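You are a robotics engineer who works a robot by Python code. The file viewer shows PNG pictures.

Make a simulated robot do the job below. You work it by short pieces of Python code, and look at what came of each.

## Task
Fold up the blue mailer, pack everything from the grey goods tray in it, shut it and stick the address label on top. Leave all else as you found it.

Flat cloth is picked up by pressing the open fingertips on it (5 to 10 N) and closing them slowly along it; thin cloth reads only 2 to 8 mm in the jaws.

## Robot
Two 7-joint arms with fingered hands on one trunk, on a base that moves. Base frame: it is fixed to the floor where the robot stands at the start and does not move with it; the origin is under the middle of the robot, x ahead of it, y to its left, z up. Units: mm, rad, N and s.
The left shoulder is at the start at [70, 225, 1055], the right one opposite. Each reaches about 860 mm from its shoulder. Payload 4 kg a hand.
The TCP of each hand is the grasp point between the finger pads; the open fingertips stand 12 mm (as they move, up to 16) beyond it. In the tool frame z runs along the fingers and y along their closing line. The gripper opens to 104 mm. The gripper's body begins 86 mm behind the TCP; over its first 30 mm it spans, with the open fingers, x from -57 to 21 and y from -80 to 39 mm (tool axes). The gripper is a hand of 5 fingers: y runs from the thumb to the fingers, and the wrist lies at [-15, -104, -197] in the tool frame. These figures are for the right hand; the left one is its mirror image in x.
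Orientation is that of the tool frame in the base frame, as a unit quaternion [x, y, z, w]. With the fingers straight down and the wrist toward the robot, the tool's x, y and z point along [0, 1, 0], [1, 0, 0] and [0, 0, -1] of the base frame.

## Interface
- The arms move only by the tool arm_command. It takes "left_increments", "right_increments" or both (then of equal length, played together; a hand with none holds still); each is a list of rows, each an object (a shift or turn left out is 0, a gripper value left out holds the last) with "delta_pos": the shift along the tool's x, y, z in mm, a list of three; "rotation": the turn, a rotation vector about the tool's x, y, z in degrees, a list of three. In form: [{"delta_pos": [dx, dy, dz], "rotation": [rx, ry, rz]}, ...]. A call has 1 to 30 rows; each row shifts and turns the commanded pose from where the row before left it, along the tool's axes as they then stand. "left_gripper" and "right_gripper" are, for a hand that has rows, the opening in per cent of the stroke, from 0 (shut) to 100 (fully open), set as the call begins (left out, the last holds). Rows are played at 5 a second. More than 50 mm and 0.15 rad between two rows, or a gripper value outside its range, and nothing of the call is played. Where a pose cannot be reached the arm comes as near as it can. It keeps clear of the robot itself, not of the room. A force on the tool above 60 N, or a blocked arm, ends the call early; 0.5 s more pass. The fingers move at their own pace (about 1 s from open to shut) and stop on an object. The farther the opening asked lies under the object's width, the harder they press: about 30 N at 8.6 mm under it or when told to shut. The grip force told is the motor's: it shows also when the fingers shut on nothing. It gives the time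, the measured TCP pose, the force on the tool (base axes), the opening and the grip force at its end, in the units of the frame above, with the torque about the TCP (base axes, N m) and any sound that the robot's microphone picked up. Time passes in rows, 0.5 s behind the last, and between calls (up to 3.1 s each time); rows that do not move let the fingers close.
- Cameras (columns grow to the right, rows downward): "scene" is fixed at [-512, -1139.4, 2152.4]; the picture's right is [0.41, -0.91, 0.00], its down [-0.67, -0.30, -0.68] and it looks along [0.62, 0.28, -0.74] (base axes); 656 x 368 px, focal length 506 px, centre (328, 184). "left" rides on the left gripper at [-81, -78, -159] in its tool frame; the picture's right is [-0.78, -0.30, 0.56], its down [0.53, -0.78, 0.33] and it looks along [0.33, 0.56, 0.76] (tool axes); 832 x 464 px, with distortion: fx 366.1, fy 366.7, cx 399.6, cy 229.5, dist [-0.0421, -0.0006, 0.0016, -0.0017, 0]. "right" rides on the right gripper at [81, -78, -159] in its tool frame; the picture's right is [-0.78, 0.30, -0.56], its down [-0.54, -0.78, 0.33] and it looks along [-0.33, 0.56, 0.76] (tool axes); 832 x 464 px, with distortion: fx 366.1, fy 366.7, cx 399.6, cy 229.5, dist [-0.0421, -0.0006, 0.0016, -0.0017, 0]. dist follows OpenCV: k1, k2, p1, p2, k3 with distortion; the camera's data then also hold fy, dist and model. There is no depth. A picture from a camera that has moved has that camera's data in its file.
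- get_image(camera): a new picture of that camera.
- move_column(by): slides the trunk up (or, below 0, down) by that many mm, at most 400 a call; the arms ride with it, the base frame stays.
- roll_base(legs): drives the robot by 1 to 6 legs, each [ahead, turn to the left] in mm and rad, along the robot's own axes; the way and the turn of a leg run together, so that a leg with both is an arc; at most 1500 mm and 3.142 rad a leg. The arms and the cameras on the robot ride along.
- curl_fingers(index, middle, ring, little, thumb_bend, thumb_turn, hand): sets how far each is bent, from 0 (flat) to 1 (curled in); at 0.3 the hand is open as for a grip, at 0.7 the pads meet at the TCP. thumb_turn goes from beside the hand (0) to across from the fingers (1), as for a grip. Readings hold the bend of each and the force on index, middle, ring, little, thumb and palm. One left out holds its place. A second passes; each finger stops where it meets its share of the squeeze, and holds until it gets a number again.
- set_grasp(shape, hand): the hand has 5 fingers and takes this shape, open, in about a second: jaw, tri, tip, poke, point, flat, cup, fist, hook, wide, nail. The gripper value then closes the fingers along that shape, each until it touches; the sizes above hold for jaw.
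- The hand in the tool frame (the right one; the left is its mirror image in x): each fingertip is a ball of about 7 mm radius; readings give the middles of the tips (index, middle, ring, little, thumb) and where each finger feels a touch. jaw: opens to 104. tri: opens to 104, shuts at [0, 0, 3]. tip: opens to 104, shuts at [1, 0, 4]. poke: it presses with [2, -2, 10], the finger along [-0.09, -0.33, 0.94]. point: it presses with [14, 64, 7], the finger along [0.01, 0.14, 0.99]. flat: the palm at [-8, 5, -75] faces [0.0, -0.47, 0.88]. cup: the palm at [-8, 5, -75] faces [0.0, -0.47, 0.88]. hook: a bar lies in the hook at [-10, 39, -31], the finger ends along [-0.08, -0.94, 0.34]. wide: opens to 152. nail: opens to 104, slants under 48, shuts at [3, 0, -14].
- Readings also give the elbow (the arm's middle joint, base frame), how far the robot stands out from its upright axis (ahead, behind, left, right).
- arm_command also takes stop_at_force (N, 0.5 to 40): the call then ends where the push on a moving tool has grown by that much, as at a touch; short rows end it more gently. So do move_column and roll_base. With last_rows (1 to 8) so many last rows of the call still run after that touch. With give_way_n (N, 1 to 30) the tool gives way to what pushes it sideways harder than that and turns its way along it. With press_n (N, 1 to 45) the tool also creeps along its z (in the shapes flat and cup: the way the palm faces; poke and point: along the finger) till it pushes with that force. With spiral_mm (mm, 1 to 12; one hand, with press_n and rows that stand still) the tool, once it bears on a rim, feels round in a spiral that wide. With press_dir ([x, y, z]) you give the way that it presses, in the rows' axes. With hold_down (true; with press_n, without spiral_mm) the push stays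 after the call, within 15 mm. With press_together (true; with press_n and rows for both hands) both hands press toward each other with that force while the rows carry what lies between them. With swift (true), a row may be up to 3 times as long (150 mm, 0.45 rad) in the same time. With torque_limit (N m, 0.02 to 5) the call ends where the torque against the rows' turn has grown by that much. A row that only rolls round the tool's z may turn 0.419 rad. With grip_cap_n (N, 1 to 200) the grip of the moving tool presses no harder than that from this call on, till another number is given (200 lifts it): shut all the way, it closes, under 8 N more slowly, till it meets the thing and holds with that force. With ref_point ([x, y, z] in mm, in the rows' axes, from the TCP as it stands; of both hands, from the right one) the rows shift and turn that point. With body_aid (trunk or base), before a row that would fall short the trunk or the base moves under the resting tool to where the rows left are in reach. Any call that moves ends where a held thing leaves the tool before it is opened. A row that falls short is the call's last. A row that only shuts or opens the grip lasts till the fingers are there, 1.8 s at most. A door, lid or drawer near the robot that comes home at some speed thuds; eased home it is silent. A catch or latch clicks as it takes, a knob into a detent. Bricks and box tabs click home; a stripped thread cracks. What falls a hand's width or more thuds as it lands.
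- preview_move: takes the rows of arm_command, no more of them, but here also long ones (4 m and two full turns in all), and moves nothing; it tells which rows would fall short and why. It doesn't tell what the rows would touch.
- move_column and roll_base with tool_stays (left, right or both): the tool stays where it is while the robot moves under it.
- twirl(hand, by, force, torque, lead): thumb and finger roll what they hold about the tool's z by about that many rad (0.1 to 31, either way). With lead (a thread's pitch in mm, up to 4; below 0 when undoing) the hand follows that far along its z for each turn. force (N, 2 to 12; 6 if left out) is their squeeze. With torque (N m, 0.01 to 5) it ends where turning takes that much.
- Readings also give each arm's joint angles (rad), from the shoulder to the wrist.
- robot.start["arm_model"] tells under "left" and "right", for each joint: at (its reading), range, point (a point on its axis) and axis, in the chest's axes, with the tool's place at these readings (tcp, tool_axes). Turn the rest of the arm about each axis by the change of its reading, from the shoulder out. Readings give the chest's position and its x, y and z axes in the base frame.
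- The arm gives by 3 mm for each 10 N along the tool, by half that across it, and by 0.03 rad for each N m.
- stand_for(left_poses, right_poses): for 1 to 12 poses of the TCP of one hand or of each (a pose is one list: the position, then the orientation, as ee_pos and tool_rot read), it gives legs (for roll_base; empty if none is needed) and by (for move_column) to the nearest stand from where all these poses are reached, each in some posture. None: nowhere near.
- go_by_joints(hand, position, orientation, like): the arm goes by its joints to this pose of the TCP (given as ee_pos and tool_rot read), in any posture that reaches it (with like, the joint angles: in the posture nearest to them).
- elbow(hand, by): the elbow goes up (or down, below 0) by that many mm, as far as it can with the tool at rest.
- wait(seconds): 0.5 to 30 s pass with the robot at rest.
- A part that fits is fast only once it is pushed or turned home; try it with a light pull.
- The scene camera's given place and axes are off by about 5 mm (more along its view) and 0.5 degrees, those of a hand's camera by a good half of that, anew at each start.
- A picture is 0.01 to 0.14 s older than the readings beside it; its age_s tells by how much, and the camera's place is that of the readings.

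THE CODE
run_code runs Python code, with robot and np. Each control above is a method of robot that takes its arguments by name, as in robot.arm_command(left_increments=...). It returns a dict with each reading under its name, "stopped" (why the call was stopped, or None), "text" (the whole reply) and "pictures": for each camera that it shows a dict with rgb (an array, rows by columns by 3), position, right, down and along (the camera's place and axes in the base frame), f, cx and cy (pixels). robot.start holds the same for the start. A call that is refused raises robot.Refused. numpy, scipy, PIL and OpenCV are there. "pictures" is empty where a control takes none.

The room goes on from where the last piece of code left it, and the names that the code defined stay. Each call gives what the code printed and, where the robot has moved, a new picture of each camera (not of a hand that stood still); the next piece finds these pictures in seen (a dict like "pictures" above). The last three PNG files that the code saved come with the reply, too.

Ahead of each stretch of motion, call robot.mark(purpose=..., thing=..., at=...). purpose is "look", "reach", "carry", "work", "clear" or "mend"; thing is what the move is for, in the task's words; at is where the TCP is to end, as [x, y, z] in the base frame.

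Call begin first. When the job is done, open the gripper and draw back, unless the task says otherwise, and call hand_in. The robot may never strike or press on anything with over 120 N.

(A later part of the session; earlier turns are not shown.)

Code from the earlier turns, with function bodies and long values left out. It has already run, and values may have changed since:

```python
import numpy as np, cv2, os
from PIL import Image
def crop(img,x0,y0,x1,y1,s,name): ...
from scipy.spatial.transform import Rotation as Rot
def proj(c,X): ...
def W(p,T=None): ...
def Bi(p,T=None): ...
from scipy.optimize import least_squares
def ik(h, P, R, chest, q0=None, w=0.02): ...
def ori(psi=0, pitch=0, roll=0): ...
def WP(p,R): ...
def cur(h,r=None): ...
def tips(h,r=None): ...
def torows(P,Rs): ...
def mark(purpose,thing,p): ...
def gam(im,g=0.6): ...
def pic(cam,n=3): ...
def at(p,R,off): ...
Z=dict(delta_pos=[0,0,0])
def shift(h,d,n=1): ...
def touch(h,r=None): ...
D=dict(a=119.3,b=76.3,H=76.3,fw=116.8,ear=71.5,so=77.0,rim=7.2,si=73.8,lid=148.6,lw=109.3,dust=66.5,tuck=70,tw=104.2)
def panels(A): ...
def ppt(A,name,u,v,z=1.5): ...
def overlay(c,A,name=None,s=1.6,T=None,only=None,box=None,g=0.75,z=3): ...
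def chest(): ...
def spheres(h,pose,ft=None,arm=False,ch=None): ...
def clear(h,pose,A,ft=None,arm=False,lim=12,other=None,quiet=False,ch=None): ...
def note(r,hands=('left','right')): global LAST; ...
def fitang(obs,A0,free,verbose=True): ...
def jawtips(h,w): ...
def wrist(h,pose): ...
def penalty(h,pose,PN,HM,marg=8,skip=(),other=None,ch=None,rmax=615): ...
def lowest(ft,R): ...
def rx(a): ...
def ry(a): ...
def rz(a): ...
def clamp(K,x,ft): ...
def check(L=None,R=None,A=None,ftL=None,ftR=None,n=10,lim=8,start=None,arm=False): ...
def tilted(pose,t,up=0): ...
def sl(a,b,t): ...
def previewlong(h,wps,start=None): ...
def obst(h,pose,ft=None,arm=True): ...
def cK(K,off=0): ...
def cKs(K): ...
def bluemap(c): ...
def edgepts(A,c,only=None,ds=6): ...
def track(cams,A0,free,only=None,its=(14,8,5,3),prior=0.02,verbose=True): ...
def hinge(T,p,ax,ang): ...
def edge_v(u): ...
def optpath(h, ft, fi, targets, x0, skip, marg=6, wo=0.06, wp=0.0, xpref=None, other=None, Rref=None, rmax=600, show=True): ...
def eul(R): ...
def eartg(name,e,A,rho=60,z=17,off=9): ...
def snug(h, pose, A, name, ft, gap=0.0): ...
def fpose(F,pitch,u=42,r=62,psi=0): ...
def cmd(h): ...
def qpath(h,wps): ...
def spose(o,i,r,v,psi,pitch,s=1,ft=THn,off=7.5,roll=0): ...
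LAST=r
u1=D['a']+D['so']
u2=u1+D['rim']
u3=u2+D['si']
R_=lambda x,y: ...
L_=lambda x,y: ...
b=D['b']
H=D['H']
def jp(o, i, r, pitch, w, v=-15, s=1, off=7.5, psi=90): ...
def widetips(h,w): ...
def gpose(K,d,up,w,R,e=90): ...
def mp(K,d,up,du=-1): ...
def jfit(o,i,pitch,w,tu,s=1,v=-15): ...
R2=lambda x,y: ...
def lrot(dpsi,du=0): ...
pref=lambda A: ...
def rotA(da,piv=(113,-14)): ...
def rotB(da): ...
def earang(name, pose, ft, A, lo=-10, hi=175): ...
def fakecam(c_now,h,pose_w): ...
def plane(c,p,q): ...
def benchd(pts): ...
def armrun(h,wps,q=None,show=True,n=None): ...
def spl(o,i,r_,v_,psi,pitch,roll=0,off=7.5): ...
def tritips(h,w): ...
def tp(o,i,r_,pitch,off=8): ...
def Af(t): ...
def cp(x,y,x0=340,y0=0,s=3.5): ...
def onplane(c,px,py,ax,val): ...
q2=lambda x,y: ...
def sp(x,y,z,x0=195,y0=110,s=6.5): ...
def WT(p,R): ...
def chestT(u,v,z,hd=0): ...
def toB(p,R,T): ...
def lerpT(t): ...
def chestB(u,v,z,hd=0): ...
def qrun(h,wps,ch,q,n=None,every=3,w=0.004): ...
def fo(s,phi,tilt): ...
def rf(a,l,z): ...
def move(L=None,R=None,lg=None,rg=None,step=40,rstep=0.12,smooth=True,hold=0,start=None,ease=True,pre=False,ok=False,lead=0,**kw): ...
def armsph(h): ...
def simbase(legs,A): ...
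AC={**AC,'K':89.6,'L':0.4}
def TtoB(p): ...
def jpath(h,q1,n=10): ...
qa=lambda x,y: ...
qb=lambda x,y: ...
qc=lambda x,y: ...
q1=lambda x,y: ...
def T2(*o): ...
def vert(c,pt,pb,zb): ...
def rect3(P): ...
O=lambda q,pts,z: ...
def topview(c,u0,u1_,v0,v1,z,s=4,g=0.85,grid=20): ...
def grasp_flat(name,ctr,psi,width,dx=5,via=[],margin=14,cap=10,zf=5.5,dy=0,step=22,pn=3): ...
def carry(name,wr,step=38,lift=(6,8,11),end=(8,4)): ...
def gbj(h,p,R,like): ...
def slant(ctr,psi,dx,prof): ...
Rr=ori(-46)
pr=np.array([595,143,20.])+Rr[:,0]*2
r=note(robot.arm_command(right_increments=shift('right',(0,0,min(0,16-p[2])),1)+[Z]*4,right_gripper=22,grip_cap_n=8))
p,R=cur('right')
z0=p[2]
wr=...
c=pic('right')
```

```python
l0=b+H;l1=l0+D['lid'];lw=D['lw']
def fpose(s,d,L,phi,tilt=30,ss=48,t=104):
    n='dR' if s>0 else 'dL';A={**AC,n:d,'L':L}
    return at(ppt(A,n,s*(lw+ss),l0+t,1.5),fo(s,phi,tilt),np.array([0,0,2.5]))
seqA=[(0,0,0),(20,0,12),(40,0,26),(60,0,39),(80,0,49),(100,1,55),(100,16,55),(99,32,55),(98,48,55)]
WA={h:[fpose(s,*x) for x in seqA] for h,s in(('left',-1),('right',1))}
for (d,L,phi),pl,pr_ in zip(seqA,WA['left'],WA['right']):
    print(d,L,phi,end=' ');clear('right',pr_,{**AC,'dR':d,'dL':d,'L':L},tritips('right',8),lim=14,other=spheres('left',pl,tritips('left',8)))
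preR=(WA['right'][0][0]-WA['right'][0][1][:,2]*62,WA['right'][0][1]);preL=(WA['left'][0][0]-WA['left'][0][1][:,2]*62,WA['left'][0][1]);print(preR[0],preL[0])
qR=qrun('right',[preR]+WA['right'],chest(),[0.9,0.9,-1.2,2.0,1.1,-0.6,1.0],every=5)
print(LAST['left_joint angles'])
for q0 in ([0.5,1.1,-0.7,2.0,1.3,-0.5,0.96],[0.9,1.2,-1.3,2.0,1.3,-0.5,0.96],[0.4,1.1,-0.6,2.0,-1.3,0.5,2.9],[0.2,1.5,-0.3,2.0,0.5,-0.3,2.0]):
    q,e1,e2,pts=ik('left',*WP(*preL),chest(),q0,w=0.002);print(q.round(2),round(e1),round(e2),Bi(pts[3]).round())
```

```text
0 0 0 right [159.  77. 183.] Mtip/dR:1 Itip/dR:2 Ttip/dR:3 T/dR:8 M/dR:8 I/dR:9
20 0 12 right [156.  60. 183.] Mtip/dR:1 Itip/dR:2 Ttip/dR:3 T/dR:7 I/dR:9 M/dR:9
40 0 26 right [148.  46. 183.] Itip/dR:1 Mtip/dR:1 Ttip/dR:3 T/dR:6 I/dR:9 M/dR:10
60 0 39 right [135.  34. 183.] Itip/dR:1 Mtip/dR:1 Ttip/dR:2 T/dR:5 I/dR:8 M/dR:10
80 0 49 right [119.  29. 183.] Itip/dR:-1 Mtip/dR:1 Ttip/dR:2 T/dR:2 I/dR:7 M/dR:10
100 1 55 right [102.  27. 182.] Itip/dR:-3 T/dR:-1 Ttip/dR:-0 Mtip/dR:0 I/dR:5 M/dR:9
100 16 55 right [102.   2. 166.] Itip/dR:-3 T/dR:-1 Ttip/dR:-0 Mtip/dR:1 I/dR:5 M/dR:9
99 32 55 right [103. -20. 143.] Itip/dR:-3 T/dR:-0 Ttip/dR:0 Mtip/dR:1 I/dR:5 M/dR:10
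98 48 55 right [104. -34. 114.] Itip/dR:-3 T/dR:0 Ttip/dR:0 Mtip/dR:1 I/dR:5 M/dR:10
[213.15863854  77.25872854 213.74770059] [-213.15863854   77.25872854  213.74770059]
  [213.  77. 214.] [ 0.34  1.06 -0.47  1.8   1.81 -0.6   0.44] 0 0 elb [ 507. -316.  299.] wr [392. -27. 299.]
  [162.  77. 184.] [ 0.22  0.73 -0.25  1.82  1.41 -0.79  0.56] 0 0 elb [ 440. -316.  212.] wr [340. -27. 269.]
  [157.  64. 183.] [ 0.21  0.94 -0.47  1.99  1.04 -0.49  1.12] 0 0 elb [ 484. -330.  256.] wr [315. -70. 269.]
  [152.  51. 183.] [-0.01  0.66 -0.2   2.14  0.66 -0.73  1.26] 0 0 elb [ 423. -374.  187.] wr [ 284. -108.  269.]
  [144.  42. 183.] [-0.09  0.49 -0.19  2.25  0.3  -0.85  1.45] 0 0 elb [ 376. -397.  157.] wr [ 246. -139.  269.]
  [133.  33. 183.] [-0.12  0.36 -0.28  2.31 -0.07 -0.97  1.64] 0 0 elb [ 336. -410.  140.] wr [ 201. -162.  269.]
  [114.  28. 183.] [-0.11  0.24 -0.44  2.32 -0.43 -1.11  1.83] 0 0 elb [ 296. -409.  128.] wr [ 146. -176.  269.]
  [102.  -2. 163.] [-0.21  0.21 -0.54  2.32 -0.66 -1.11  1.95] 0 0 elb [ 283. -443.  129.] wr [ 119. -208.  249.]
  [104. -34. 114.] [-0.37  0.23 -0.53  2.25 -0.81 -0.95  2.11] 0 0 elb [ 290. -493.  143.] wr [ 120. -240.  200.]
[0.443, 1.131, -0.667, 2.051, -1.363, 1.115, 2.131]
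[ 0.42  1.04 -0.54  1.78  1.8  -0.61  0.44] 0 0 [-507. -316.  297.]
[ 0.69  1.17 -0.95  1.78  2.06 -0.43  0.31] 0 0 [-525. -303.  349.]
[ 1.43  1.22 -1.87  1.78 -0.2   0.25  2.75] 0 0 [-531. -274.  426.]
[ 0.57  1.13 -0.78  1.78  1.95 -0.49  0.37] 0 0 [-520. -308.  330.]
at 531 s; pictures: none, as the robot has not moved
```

```python
p,R=cur('right')
wr=[(p+[1,0,35],R),([43,-4,100],R),([80,-6,135],fo(1,0,78)),([185,0,185],fo(1,0,48)),(preR[0]+[8,-30,0],fo(1,0,33)),preR]
wl=[([-222,-45,160],ori(-55,5,-20)),([-232,20,195],ori(-15,0,-48)),preL]
check(L=wl,R=wr,A=AC,ftR=jawtips('right',50),ftL=tritips('left',42),n=30,lim=12)
move(L=wl,R=wr,pre=True,step=36,lead=1)
```

```text
17 rows: ['every row is in reach']
at 531 s; pictures: scene
```

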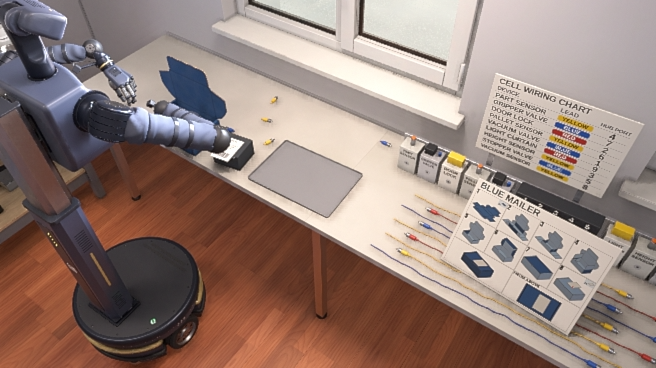

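```python
def prevboth(L=None,R=None):
    a={}
    for h,w in(('left',L),('right',R)):
        if w:
            P=np.array([cur(h)[0]]+[x[0] for x in w],float);Rs=np.array([cur(h)[1]]+[x[1] for x in w]);a[h+'_increments']=torows(P,Rs)
    n=max(len(v) for v in a.values());a={k:[Z]*(n-len(v))+v for k,v in a.items()}
    t=robot.preview_move(**a)['text'].split('\n');print(n,[l for l in t if 'fingertips at' not in l])
prevboth(wl+WA['left'],wr+WA['right'])
```

```text
15 ['every row is in reach']
at 531 s; pictures: scene
```

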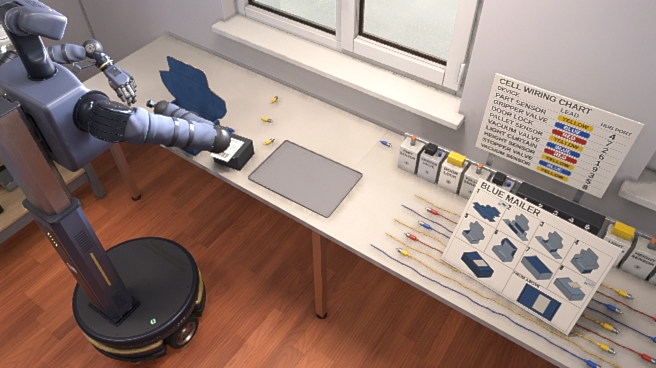

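```python
mark('reach','dust flaps of the blue mailer',preR[0])
r=move(L=wl,R=wr,rg=47,lg=40,step=34,lead=1,grip_cap_n=200)
r=note(robot.set_grasp(shape='tri',hand='right'))
for h in('left','right'): print(h,LAST[h+'_joint angles'],Bi(LAST[h+'_elbow']).round(),eul(cur(h)[1]))
cl=pic('left');cr=pic('right');overlay(cl,AC,'l.png',s=1.4);overlay(cr,AC,'r.png',s=1.4)
```

```text
t 536.2 stopped: None
   left box [-213.8   77.1  216.8] F [ 0.4 -0.3 -0.4] w 40.4 ff [0.0, 0.0, 0.0, 0.0, 0.0, 0.0]
   right box [212.   77.5 216.2] F [0.2 0.6 0.5] w 49.0 ff [0.0, 0.1, 0.0, 0.0, 0.0, 0.1]
   > stops so far: 1, the hardest at 63 N
t 537.1 stopped: None
   left box [-213.8   77.3  216.6] F [ 0.7  0.8 -0.6] w 40.4 ff [0.1, 0.1, 0.0, 0.1, 0.0, 0.1]
   right box [211.9  77.9 215.8] F [ 0.2 -0.3 -0.1] w 98.8 ff [0.1, 0.0, 0.1, 0.1, 0.0, 0.0]
   > stops so far: 1, the hardest at 63 N
left [1.244, 1.246, -1.632, 1.791, -0.513, 0.279, 3.023] [-533. -284.  408.] [ -0.   0. -60.]
right [0.855, 1.255, -1.166, 1.806, 2.234, -0.351, 0.206] [ 534. -297.  373.] [-1. -1. 60.]
at 537 s; pictures: scene, right, left, l.png, r.png
```

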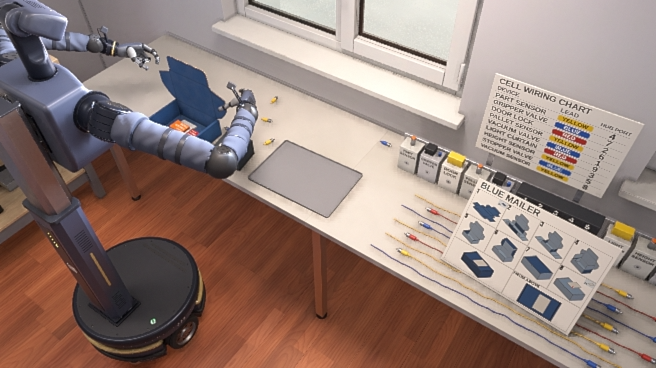

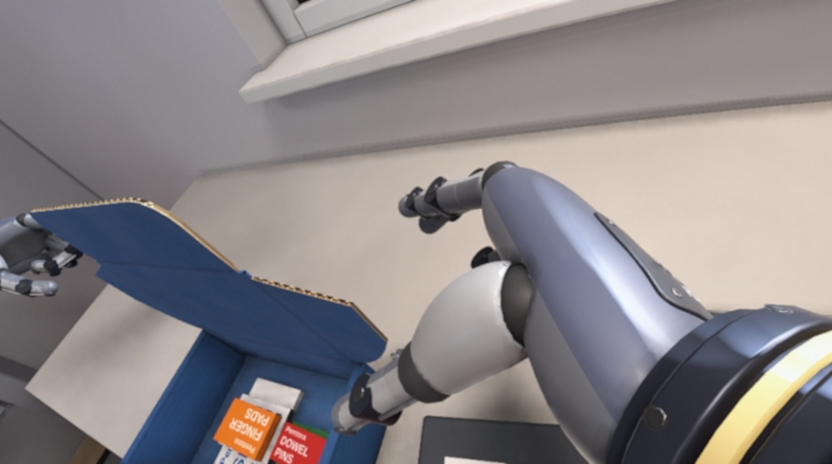

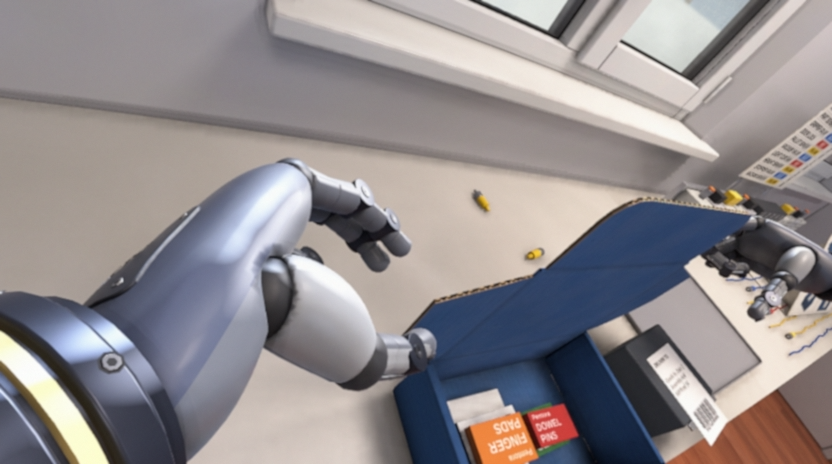

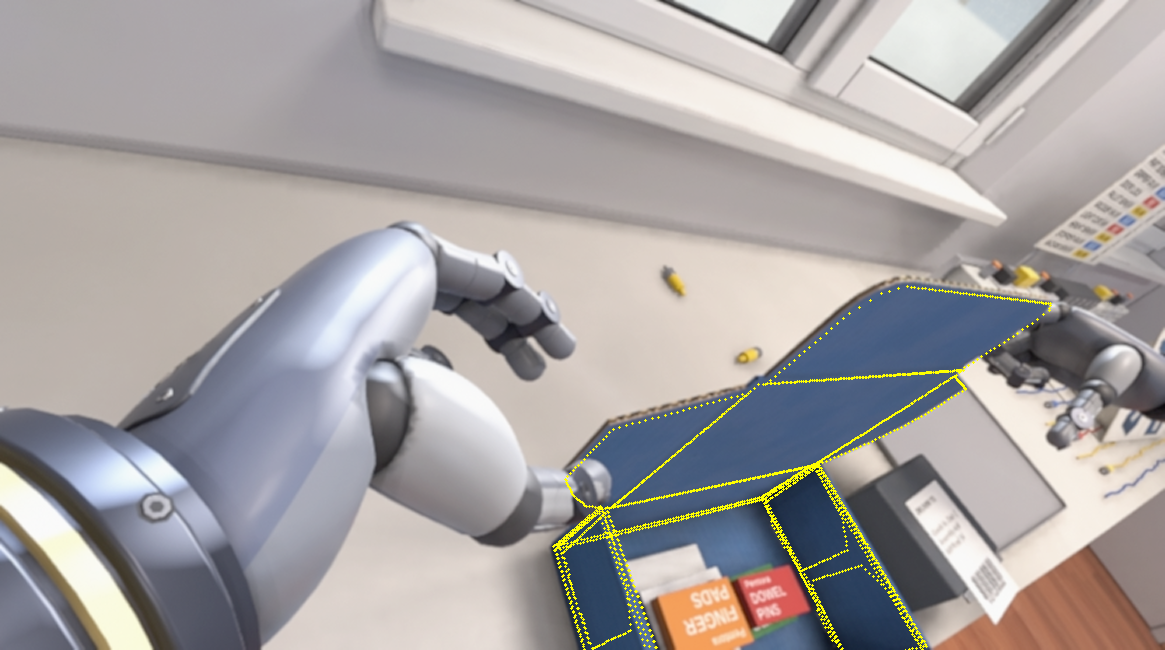

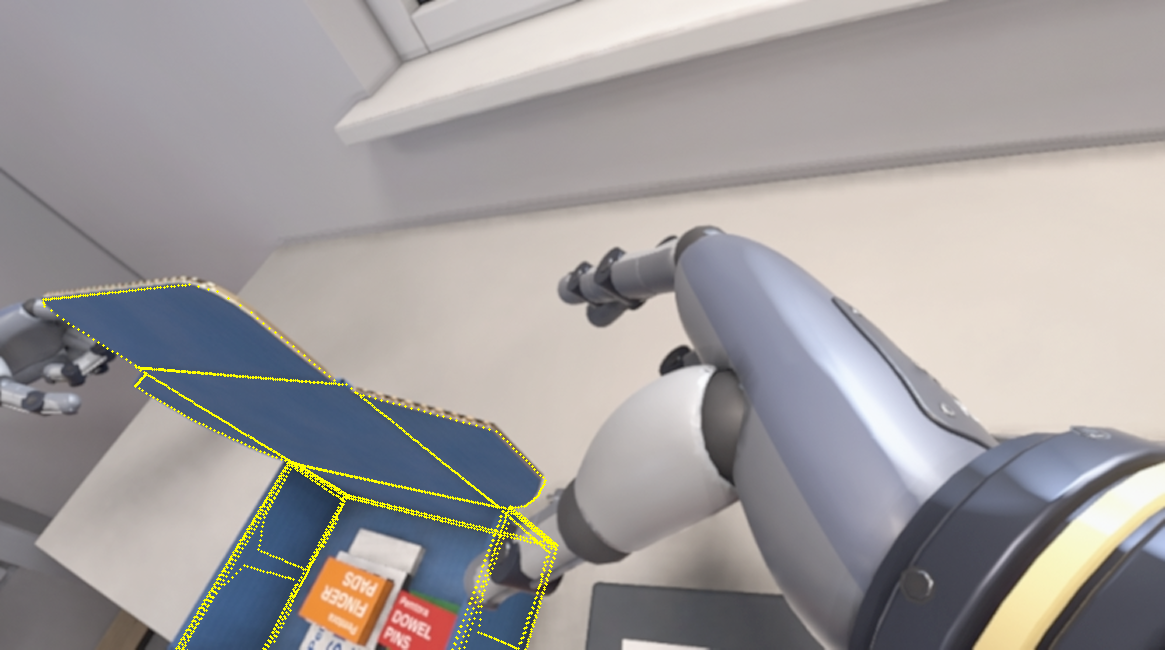

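```python
if move(L=WA['left'][:1],R=WA['right'][:1],step=14,pre=True):
    mark('reach','dust flaps of the blue mailer',WA['right'][0][0])
    r=move(L=WA['left'][:1],R=WA['right'][:1],lg=22,rg=22,step=14)
    r=note(robot.arm_command(left_increments=[Z]*3,right_increments=[Z]*3,left_gripper=0,right_gripper=0,grip_cap_n=6));touch('left');touch('right')
    for h in('left','right'): print(h,LAST[h+'_joint angles'],Bi(LAST[h+'_elbow']).round(),eul(cur(h)[1]))
    move(L=WA['left'][1:],R=WA['right'][1:],step=11,rstep=0.08,pre=True)
```

```text
5 rows: ['every row is in reach']
t 538.6 stopped: None
   left box [-160.7   77.4  181.2] F [-0.6 -0.2 -0.3] w 21.0 ff [0.1, 0.0, 0.0, 0.0, 0.0, 0.0]
   right box [159.6  76.8 181.4] F [-0.9 -0.2  0.2] w 26.3 ff [0.0, 0.0, 0.0, 0.0, 0.0, 0.1]
   > stops so far: 1, the hardest at 63 N
t 540.7 stopped: None
   left box [-161.    77.4  180.8] F [0.7 0.5 0.1] w 0.0 ff [4.1, 2.3, 0.1, 0.0, 6.2, 0.1]
   right box [159.4  76.8 181.5] F [-0.6  0.2 -0.2] w 0.0 ff [3.0, 2.5, 0.0, 0.0, 5.2, 0.0]
   > stops so far: 1, the hardest at 63 N
I at [-153.5   77.2  186.5] off [-0.9 -5.3 -0.3]
M at [-161.3   77.5  170.9] off [ 0.5 -4.9  0.2]
T at [-158.5   74.2  178.7] off [ 0.8  5.6 -0.5]
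I at [151.6  77.3 187.5] off [ 0.4 -5.4  0.2]
M at [159.8  77.8 172.2] off [-0.4 -5.4  0.2]
T at [156.7  74.5 180.8] off [-0.2  5.7  0.5]
left [1.269, 1.121, -1.763, 1.812, -0.262, 0.094, 2.772] [-517. -248.  398.] [  0.   0. -60.]
right [0.932, 1.152, -1.346, 1.831, 2.028, -0.188, 0.386] [ 517. -266.  362.] [ 0.  0. 60.]
21 rows: ['every row is in reach']
at 541 s; pictures: scene, right, left
```

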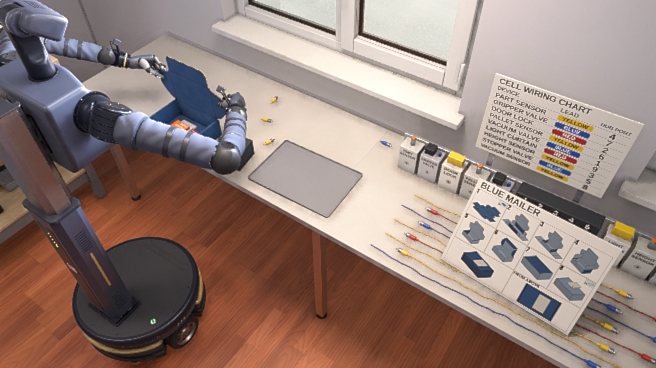

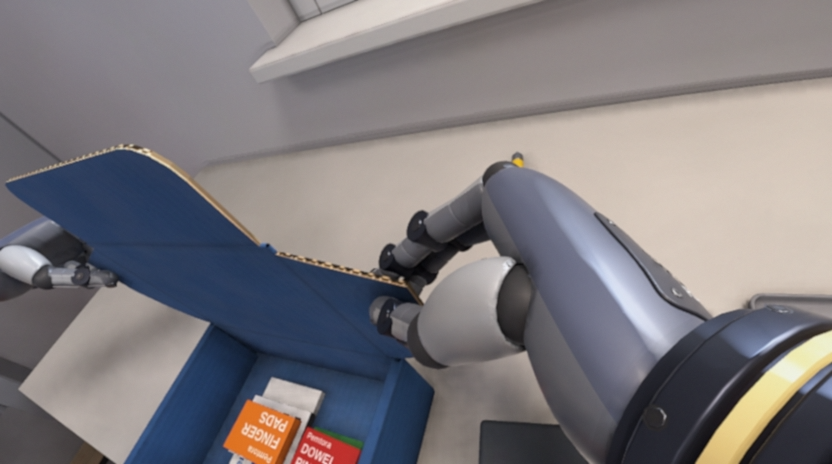

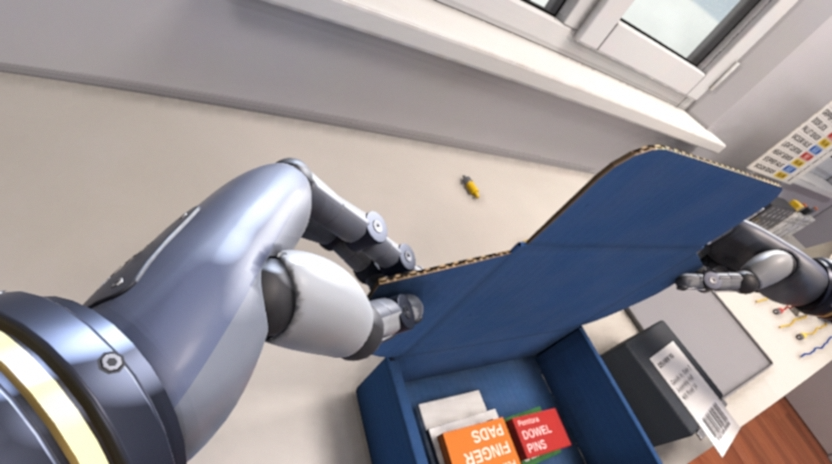

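```python
mark('work','dust flaps of the blue mailer',WA['right'][5][0])
r=move(L=WA['left'][1:6],R=WA['right'][1:6],step=10,rstep=0.08,ok=True);touch('left');touch('right')
for h in('left','right'): print(h,LAST[h+'_joint angles'],Bi(LAST[h+'_elbow']).round(),eul(cur(h)[1]))
A1={**AC,'dL':100,'dR':100,'L':1}
cl=pic('left');cr=pic('right');overlay(cl,A1,'l.png',s=1.4,only=['L','T','dL','dR','rL','rR','F']);overlay(cr,A1,'r.png',s=1.4,only=['L','T','dL','dR','rL','rR','F'])
```

```text
t 544.7 stopped: None
   left box [-110.3   29.   182.9] F [-16.9   2.2  -1.7] w 0.0 ff [20.7, 8.4, 0.0, 0.0, 11.4, 0.0]
   right box [111.4  25.6 184.4] F [17.2 -3.8  0.1] w 1.5 ff [4.8, 6.1, 12.0, 0.0, 2.6, 0.0]
   > stops so far: 1, the hardest at 63 N
I at [-116.6   53.3  188.9] off [1.7 4.2 0.5]
M at [-113.2   42.6  172.8] off [6.5 7.1 0.7]
T at [-102.8   19.2  189.5] off [-5.5 -8.5  4.6]
I at [110.2  32.5 189.6] off [-2.5 -3.3 -1. ]
M at [116.9  27.7 173.9] off [-2.7 -3.8  0.1]
R at [147.6   2.7 177.6] off [  1.1  36.6 -17.6]
T at [110.3  30.1 183.4] off [ 3.4  6.7 -0.2]
left [0.67, 0.696, -1.351, 2.283, -0.361, -1.639, 2.691] [-421. -231.  244.] [ 57.   1. -60.]
right [-0.079, 0.236, -0.534, 2.311, -0.586, -1.215, 1.937] [ 293. -400.  125.] [-55.   1.  60.]
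at 545 s; pictures: scene, right, left, l.png, r.png
```

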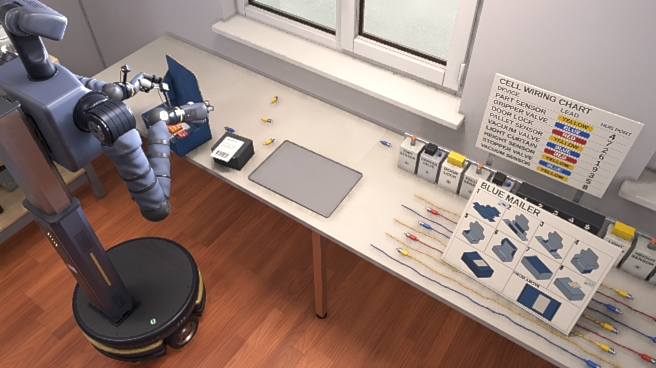

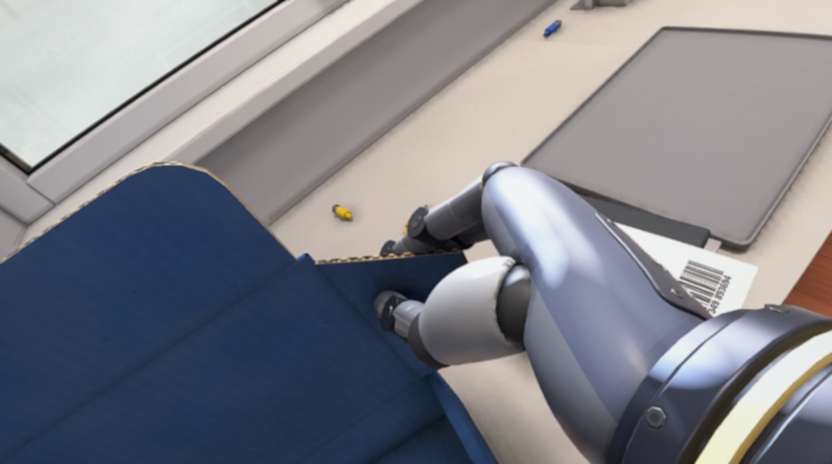

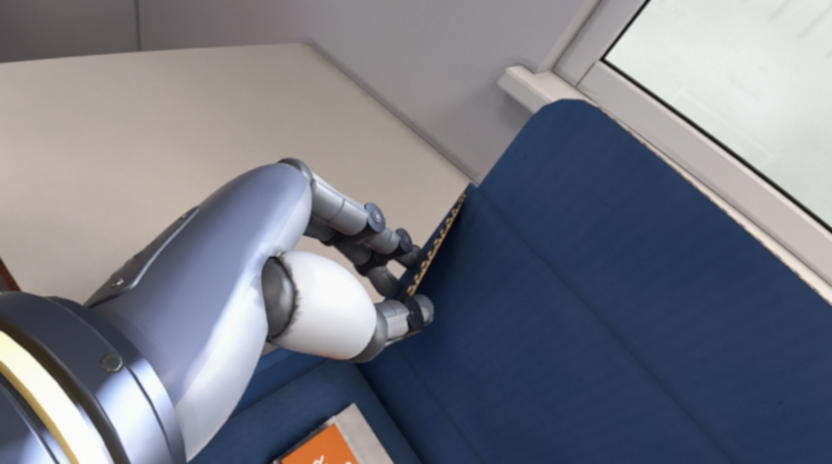

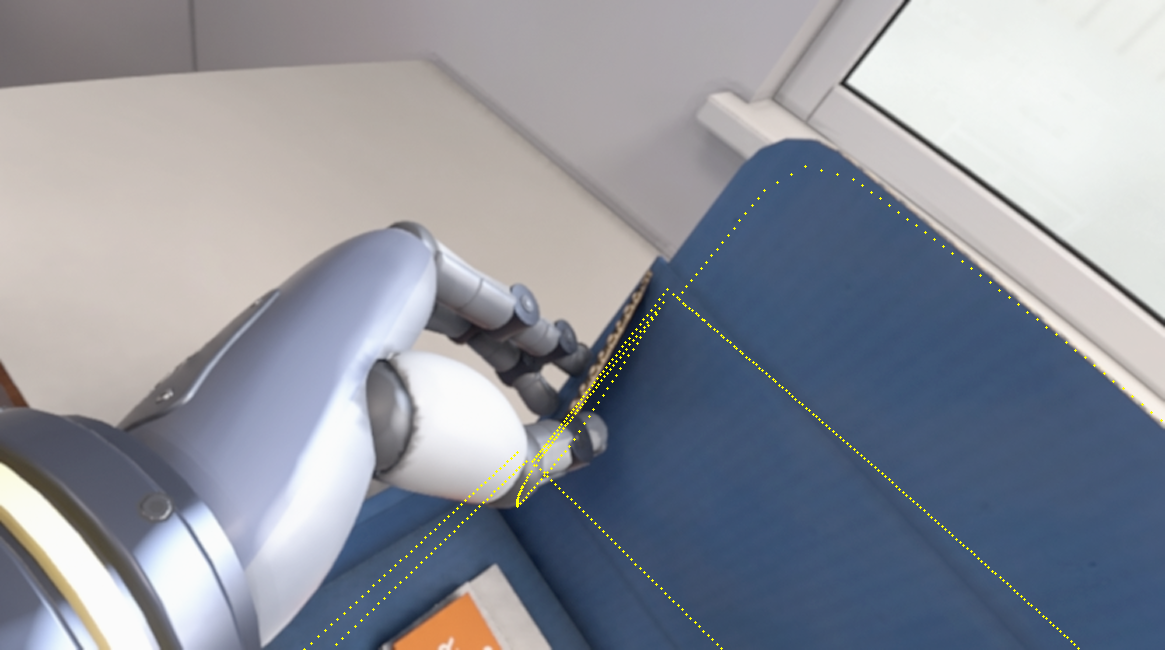

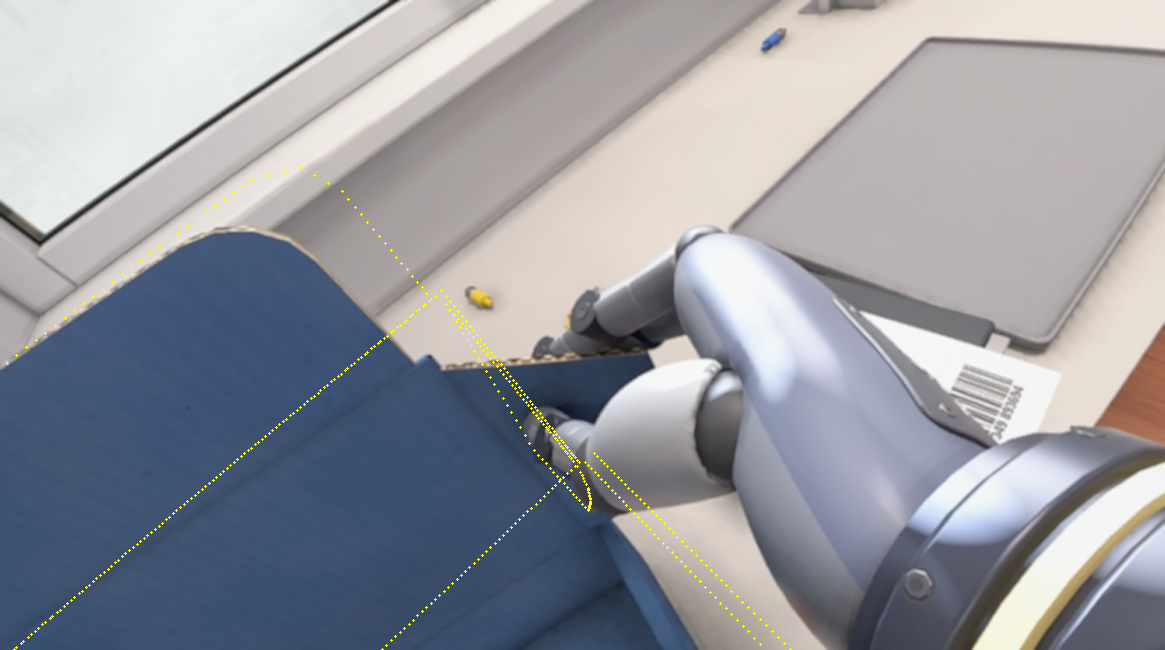

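```python
cs=pic('scene',4);crop(cs['rgb'],110,40,270,180,7,'s.png')
crop(gam(cl['rgb'],0.6),300,150,560,420,4,'l.png');crop(gam(cr['rgb'],0.6),270,170,540,464,3.8,'r.png')
print(tips('left').round(1),tips('right').round(1),LAST['left_bend'],LAST['right_bend'],LAST['left_wrist_torque'],LAST['right_wrist_torque'])
```

```text
[[-118.4   49.1  188.4]
 [-119.7   35.6  172.1]
 [-144.6  -31.8  193.7]
 [-149.   -40.8  186.7]
 [ -97.3   27.7  184.9]] [[112.7  35.8 190.6]
 [119.6  31.5 173.8]
 [146.5 -34.  195.2]
 [150.9 -42.8 187.5]
 [106.9  23.4 183.6]] [0.56, 0.65, 1.0, 1.0, 0.68, 0.99] [0.68, 0.66, 1.0, 1.0, 0.68, 1.0] [0.06, 0.09, 0.81] [-0.15, 0.09, -0.13]
at 545 s; pictures: s.png, l.png, r.png
```

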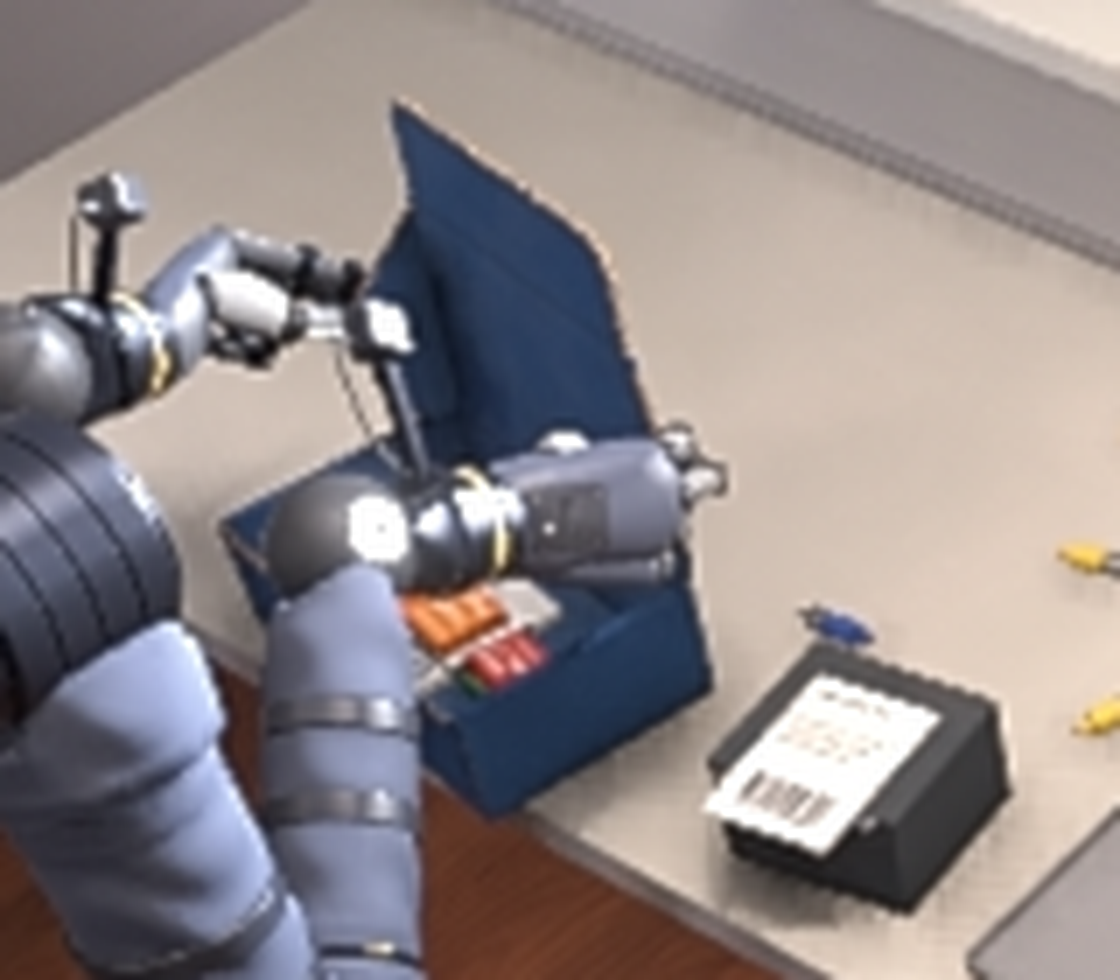

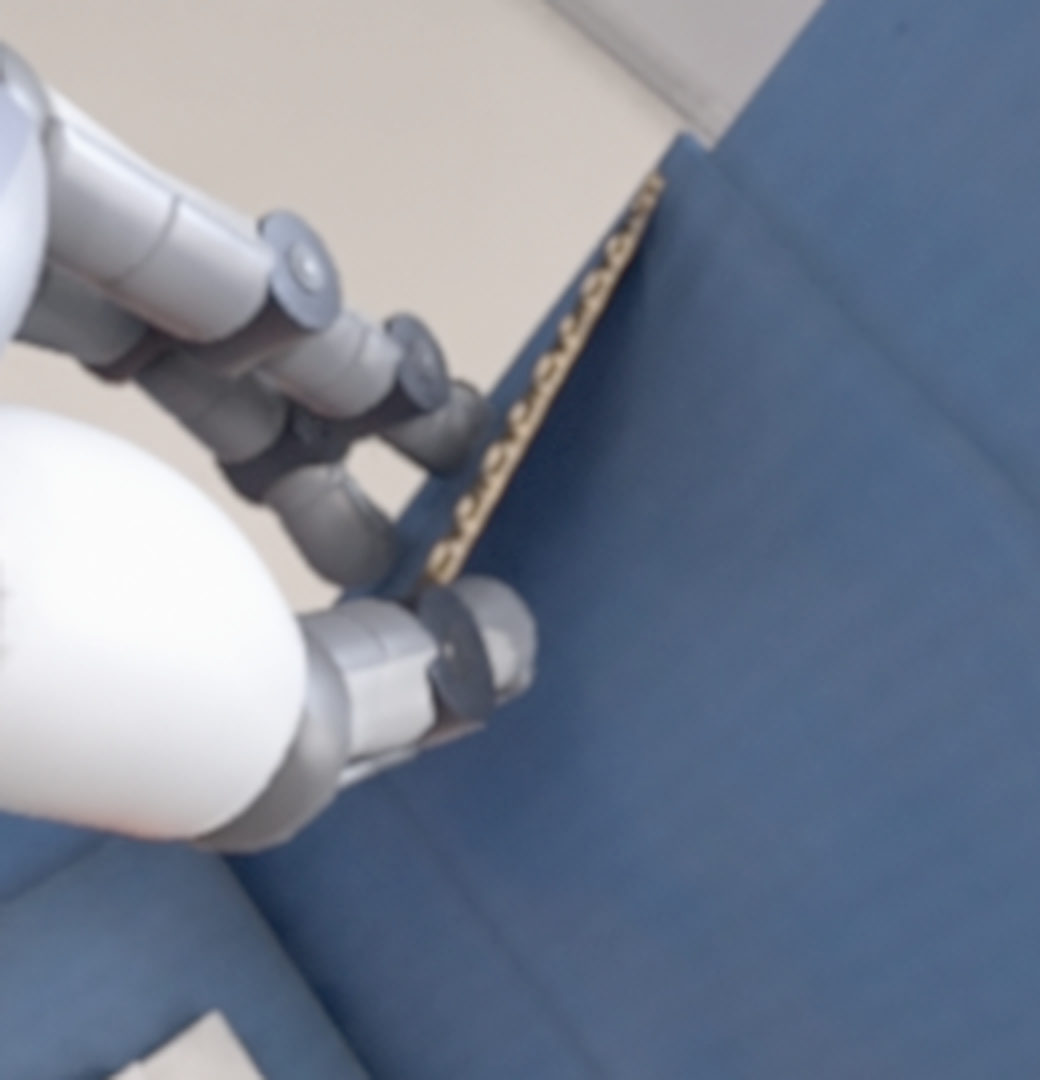

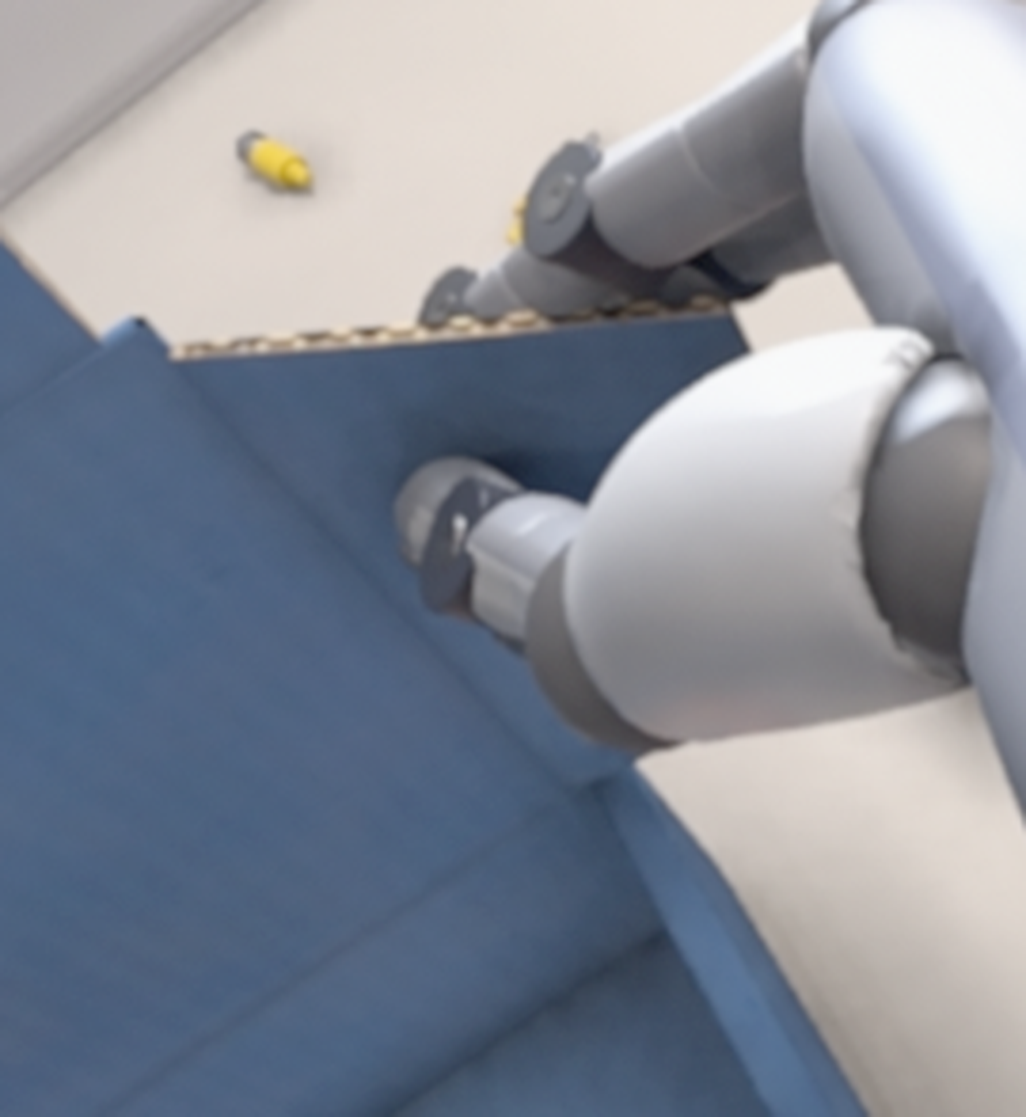

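```python
ql=lambda x,y:cp(x,y,300,150,4);qr=lambda x,y:cp(x,y,270,170,3.8)
def qs(x,y):
    a=cp(x,y,110,40,7);return (a[0]-4,a[1]-1.5)
obs=[(cl,('L',-lw,l1,0),ql(684,133)),(cl,('L',-104.2,l1,3),ql(712,152)),(cl,('dL',-lw,l1-7.5,1.5),ql(655,180)),(cl,('dL',-lw-66.5,l1-30.5,1.5),ql(432,585)),
(cr,('L',lw,l1,0),qr(140,318)),(cr,('dR',lw,l1-7.5,3),qr(170,361)),(cr,('dR',lw+66.5,l1-30.5,3),qr(730,313)),(cr,('iR',u2,73,0),qr(603,795)),(cr,('iR',u3,70,0),qr(668,932)),
(cs,('oR',119.3,-76.8,0),qs(493,822)),(cs,('oR',119.3,76.8,0),qs(712,690)),(cs,('oL',-u1,-76.8,0),qs(220,527))]
A1=fitang(obs,{**AC,'dL':100,'dR':60,'L':1,'du':0,'dv':0,'da':-12},['du','dv','da','L','dL','dR','K'])
overlay(cl,A1,'l.png',s=1.4);overlay(cr,A1,'r.png',s=1.4)
def loc(A,name,p): return (np.linalg.inv(panels(A)[name][0])@np.r_[p,1])[:3].round(1)
for h,n in(('left','dL'),('right','dR')):
    for i,nm in((0,'I'),(1,'M'),(4,'T')):
        x=loc(A1,n,tips(h)[i]);print(h,nm,'s',abs(x[0])-lw,'t',x[1]-l0,'n',x[2])
```

```text
{'du': -31.7, 'dv': -12.7, 'da': -11.3, 'L': 12.1, 'dL': 117.3, 'dR': 21.8, 'K': 80.5} res [-1.  -0.6 -5.2  1.9 -0.7 -2.7  2.4 -4.   2.2 -1.   2.9  0.7 -2.1  0.5
 -3.5 -0.4  9.9 -3.2 -0.4 -0.2  0.8  0.   0.8 -1.6]
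left I s 41.3 t 113.9 n -6.4
left M s 54.60000000000001 t 98.20000000000002 n -11.7
left T s 67.7 t 111.20000000000002 n 8.0
right I s 24.10000000000001 t 114.6 n 0.1
right M s 32.500000000000014 t 98.0 n 0.5
right T s 26.10000000000001 t 108.20000000000002 n 13.8
at 545 s; pictures: l.png, r.png
```

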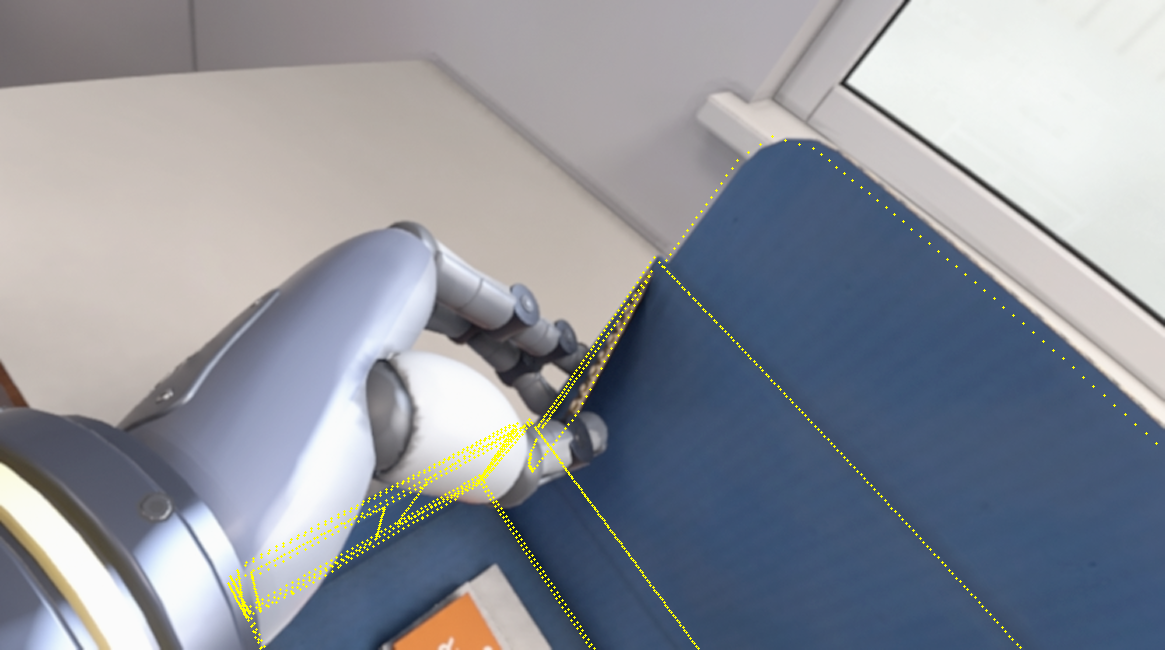

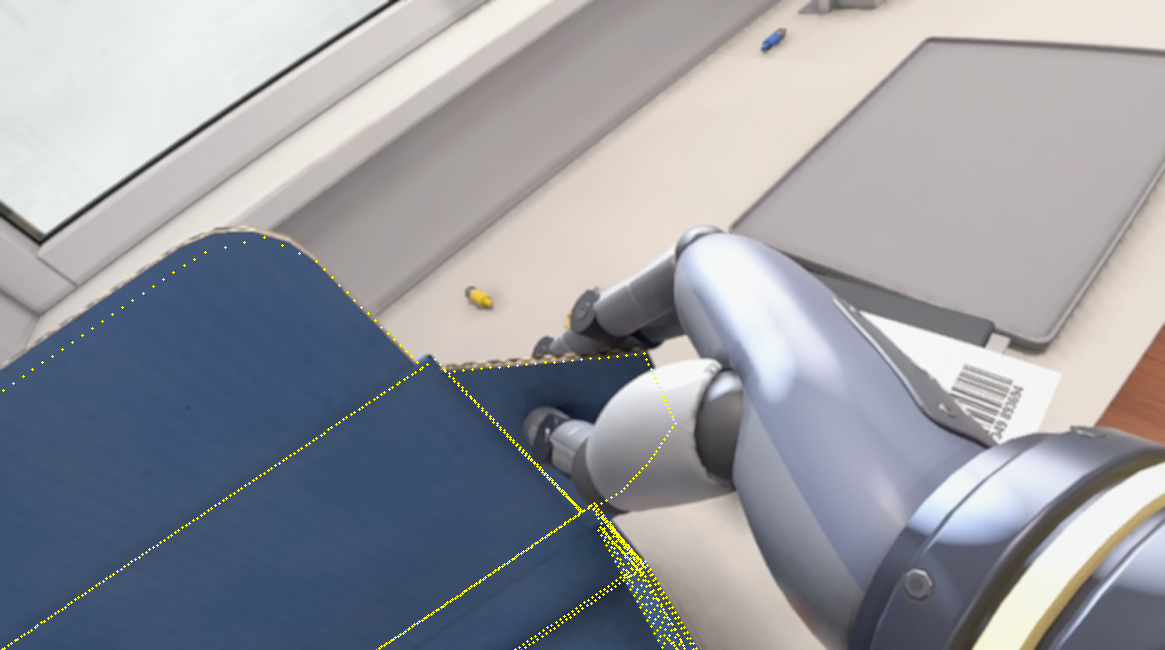

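```python
def fit6(obs,A0,free,extra=[]):
    def mk(x):
        A={**A0,**dict(zip(free,x[3:]))};Rr=Rot.from_euler('xy',x[:2],degrees=True).as_matrix();return A,(lambda P:Rr@P+[0,0,x[2]])
    def f(x):
        A,T=mk(x)
        e=[(proj(c,W(T(ppt(A,*pt))))[0]-np.array(px))*(3 if c['f']>450 else 1) for c,pt,px in obs]
        return np.concatenate(e+[0.003*(np.array(x[3:])-[A0.get(k,0) for k in free])])
    s=least_squares(f,[0.01,0.01,0.01]+[A0.get(k,0)+0.01 for k in free]);A,T=mk(s.x)
    print('rx,ry,dz',s.x[:3].round(1),{k:round(A[k],1) for k in free},s.fun[:2*len(obs)].round(0))
    print('corners z',[T(ppt(A,'base',u,v,0)).round() for u,v in((-119,-76),(119,-76),(119,76),(-119,76))]);return A
obs2=obs[:8]+obs[9:]+[(cl,('T',-99,l1+65,1.5),(559,100)),(cr,('T',99,l1+65,1.5),(196,166))]
A2=fit6(obs2,A1,['du','dv','da','L','dL','dR','K','T'])
```

```text
rx,ry,dz [1.9 0.  0.1] {'du': np.float64(-32.0), 'dv': np.float64(-13.7), 'da': np.float64(-10.9), 'L': np.float64(22.1), 'dL': np.float64(116.0), 'dR': np.float64(22.5), 'K': np.float64(71.6), 'T': np.float64(-4.7)} [ 0.  0. -4.  3.  1. -2.  1. -2.  5. -2.  5. -1. -2.  1. -2.  2. -1.  2.
  2. -1.  0. -2. -2. -2. -2. -2.]
corners z [array([-163.,  -66.,   -2.]), array([  70., -111.,   -4.]), array([99., 38.,  1.]), array([-134.,   83.,    3.])]
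at 545 s; pictures: none, as the robot has not moved
```

```python
st={'left':WA['left'][5],'right':WA['right'][5]}
pL,RL=cur('left');pR,RR=cur('right')
wl=[(pL+[-6,0,0],RL),(pL+[-22,-4,0],fo(-1,45,32)),([-158,18,184],fo(-1,28,36))]
wr=[(pR+[6,1,0],RR),(pR+[16,4,0],fo(1,38,32)),([140,35,184],fo(1,12,35))]
if move(L=wl,R=wr,step=8,rstep=0.09,start=st,pre=True,lead=1):
    mark('mend','dust flaps of the blue mailer',wr[-1][0])
    r=move(L=wl,R=wr,lg=42,rg=36,step=8,rstep=0.09,start=st,lead=1,grip_cap_n=200);touch('left');touch('right')
    cl=pic('left');cr=pic('right');cs=pic('scene',4)
    A1={**A1,'K':88,'L':2,'dL':65,'dR':0}
    overlay(cl,A1,'l.png',s=1.5);overlay(cr,A1,'r.png',s=1.5);crop(cs['rgb'],110,40,270,180,7,'s.png')
```

```text
12 rows: ['every row is in reach']
t 548.9 stopped: None
   left box [-156.6   17.   186.1] F [0.6 0.8 0. ] w 44.9 ff [0.1, 0.1, 0.0, 0.0, 0.1, 0.0]
   right box [141.6  34.4 184.5] F [-0.1  0.1  0. ] w 35.8 ff [0.1, 0.1, 0.0, 0.0, 0.1, 0.0]
   > stops so far: 1, the hardest at 63 N
no touch
no touch
at 549 s; pictures: scene, right, left, l.png, r.png, s.png
```

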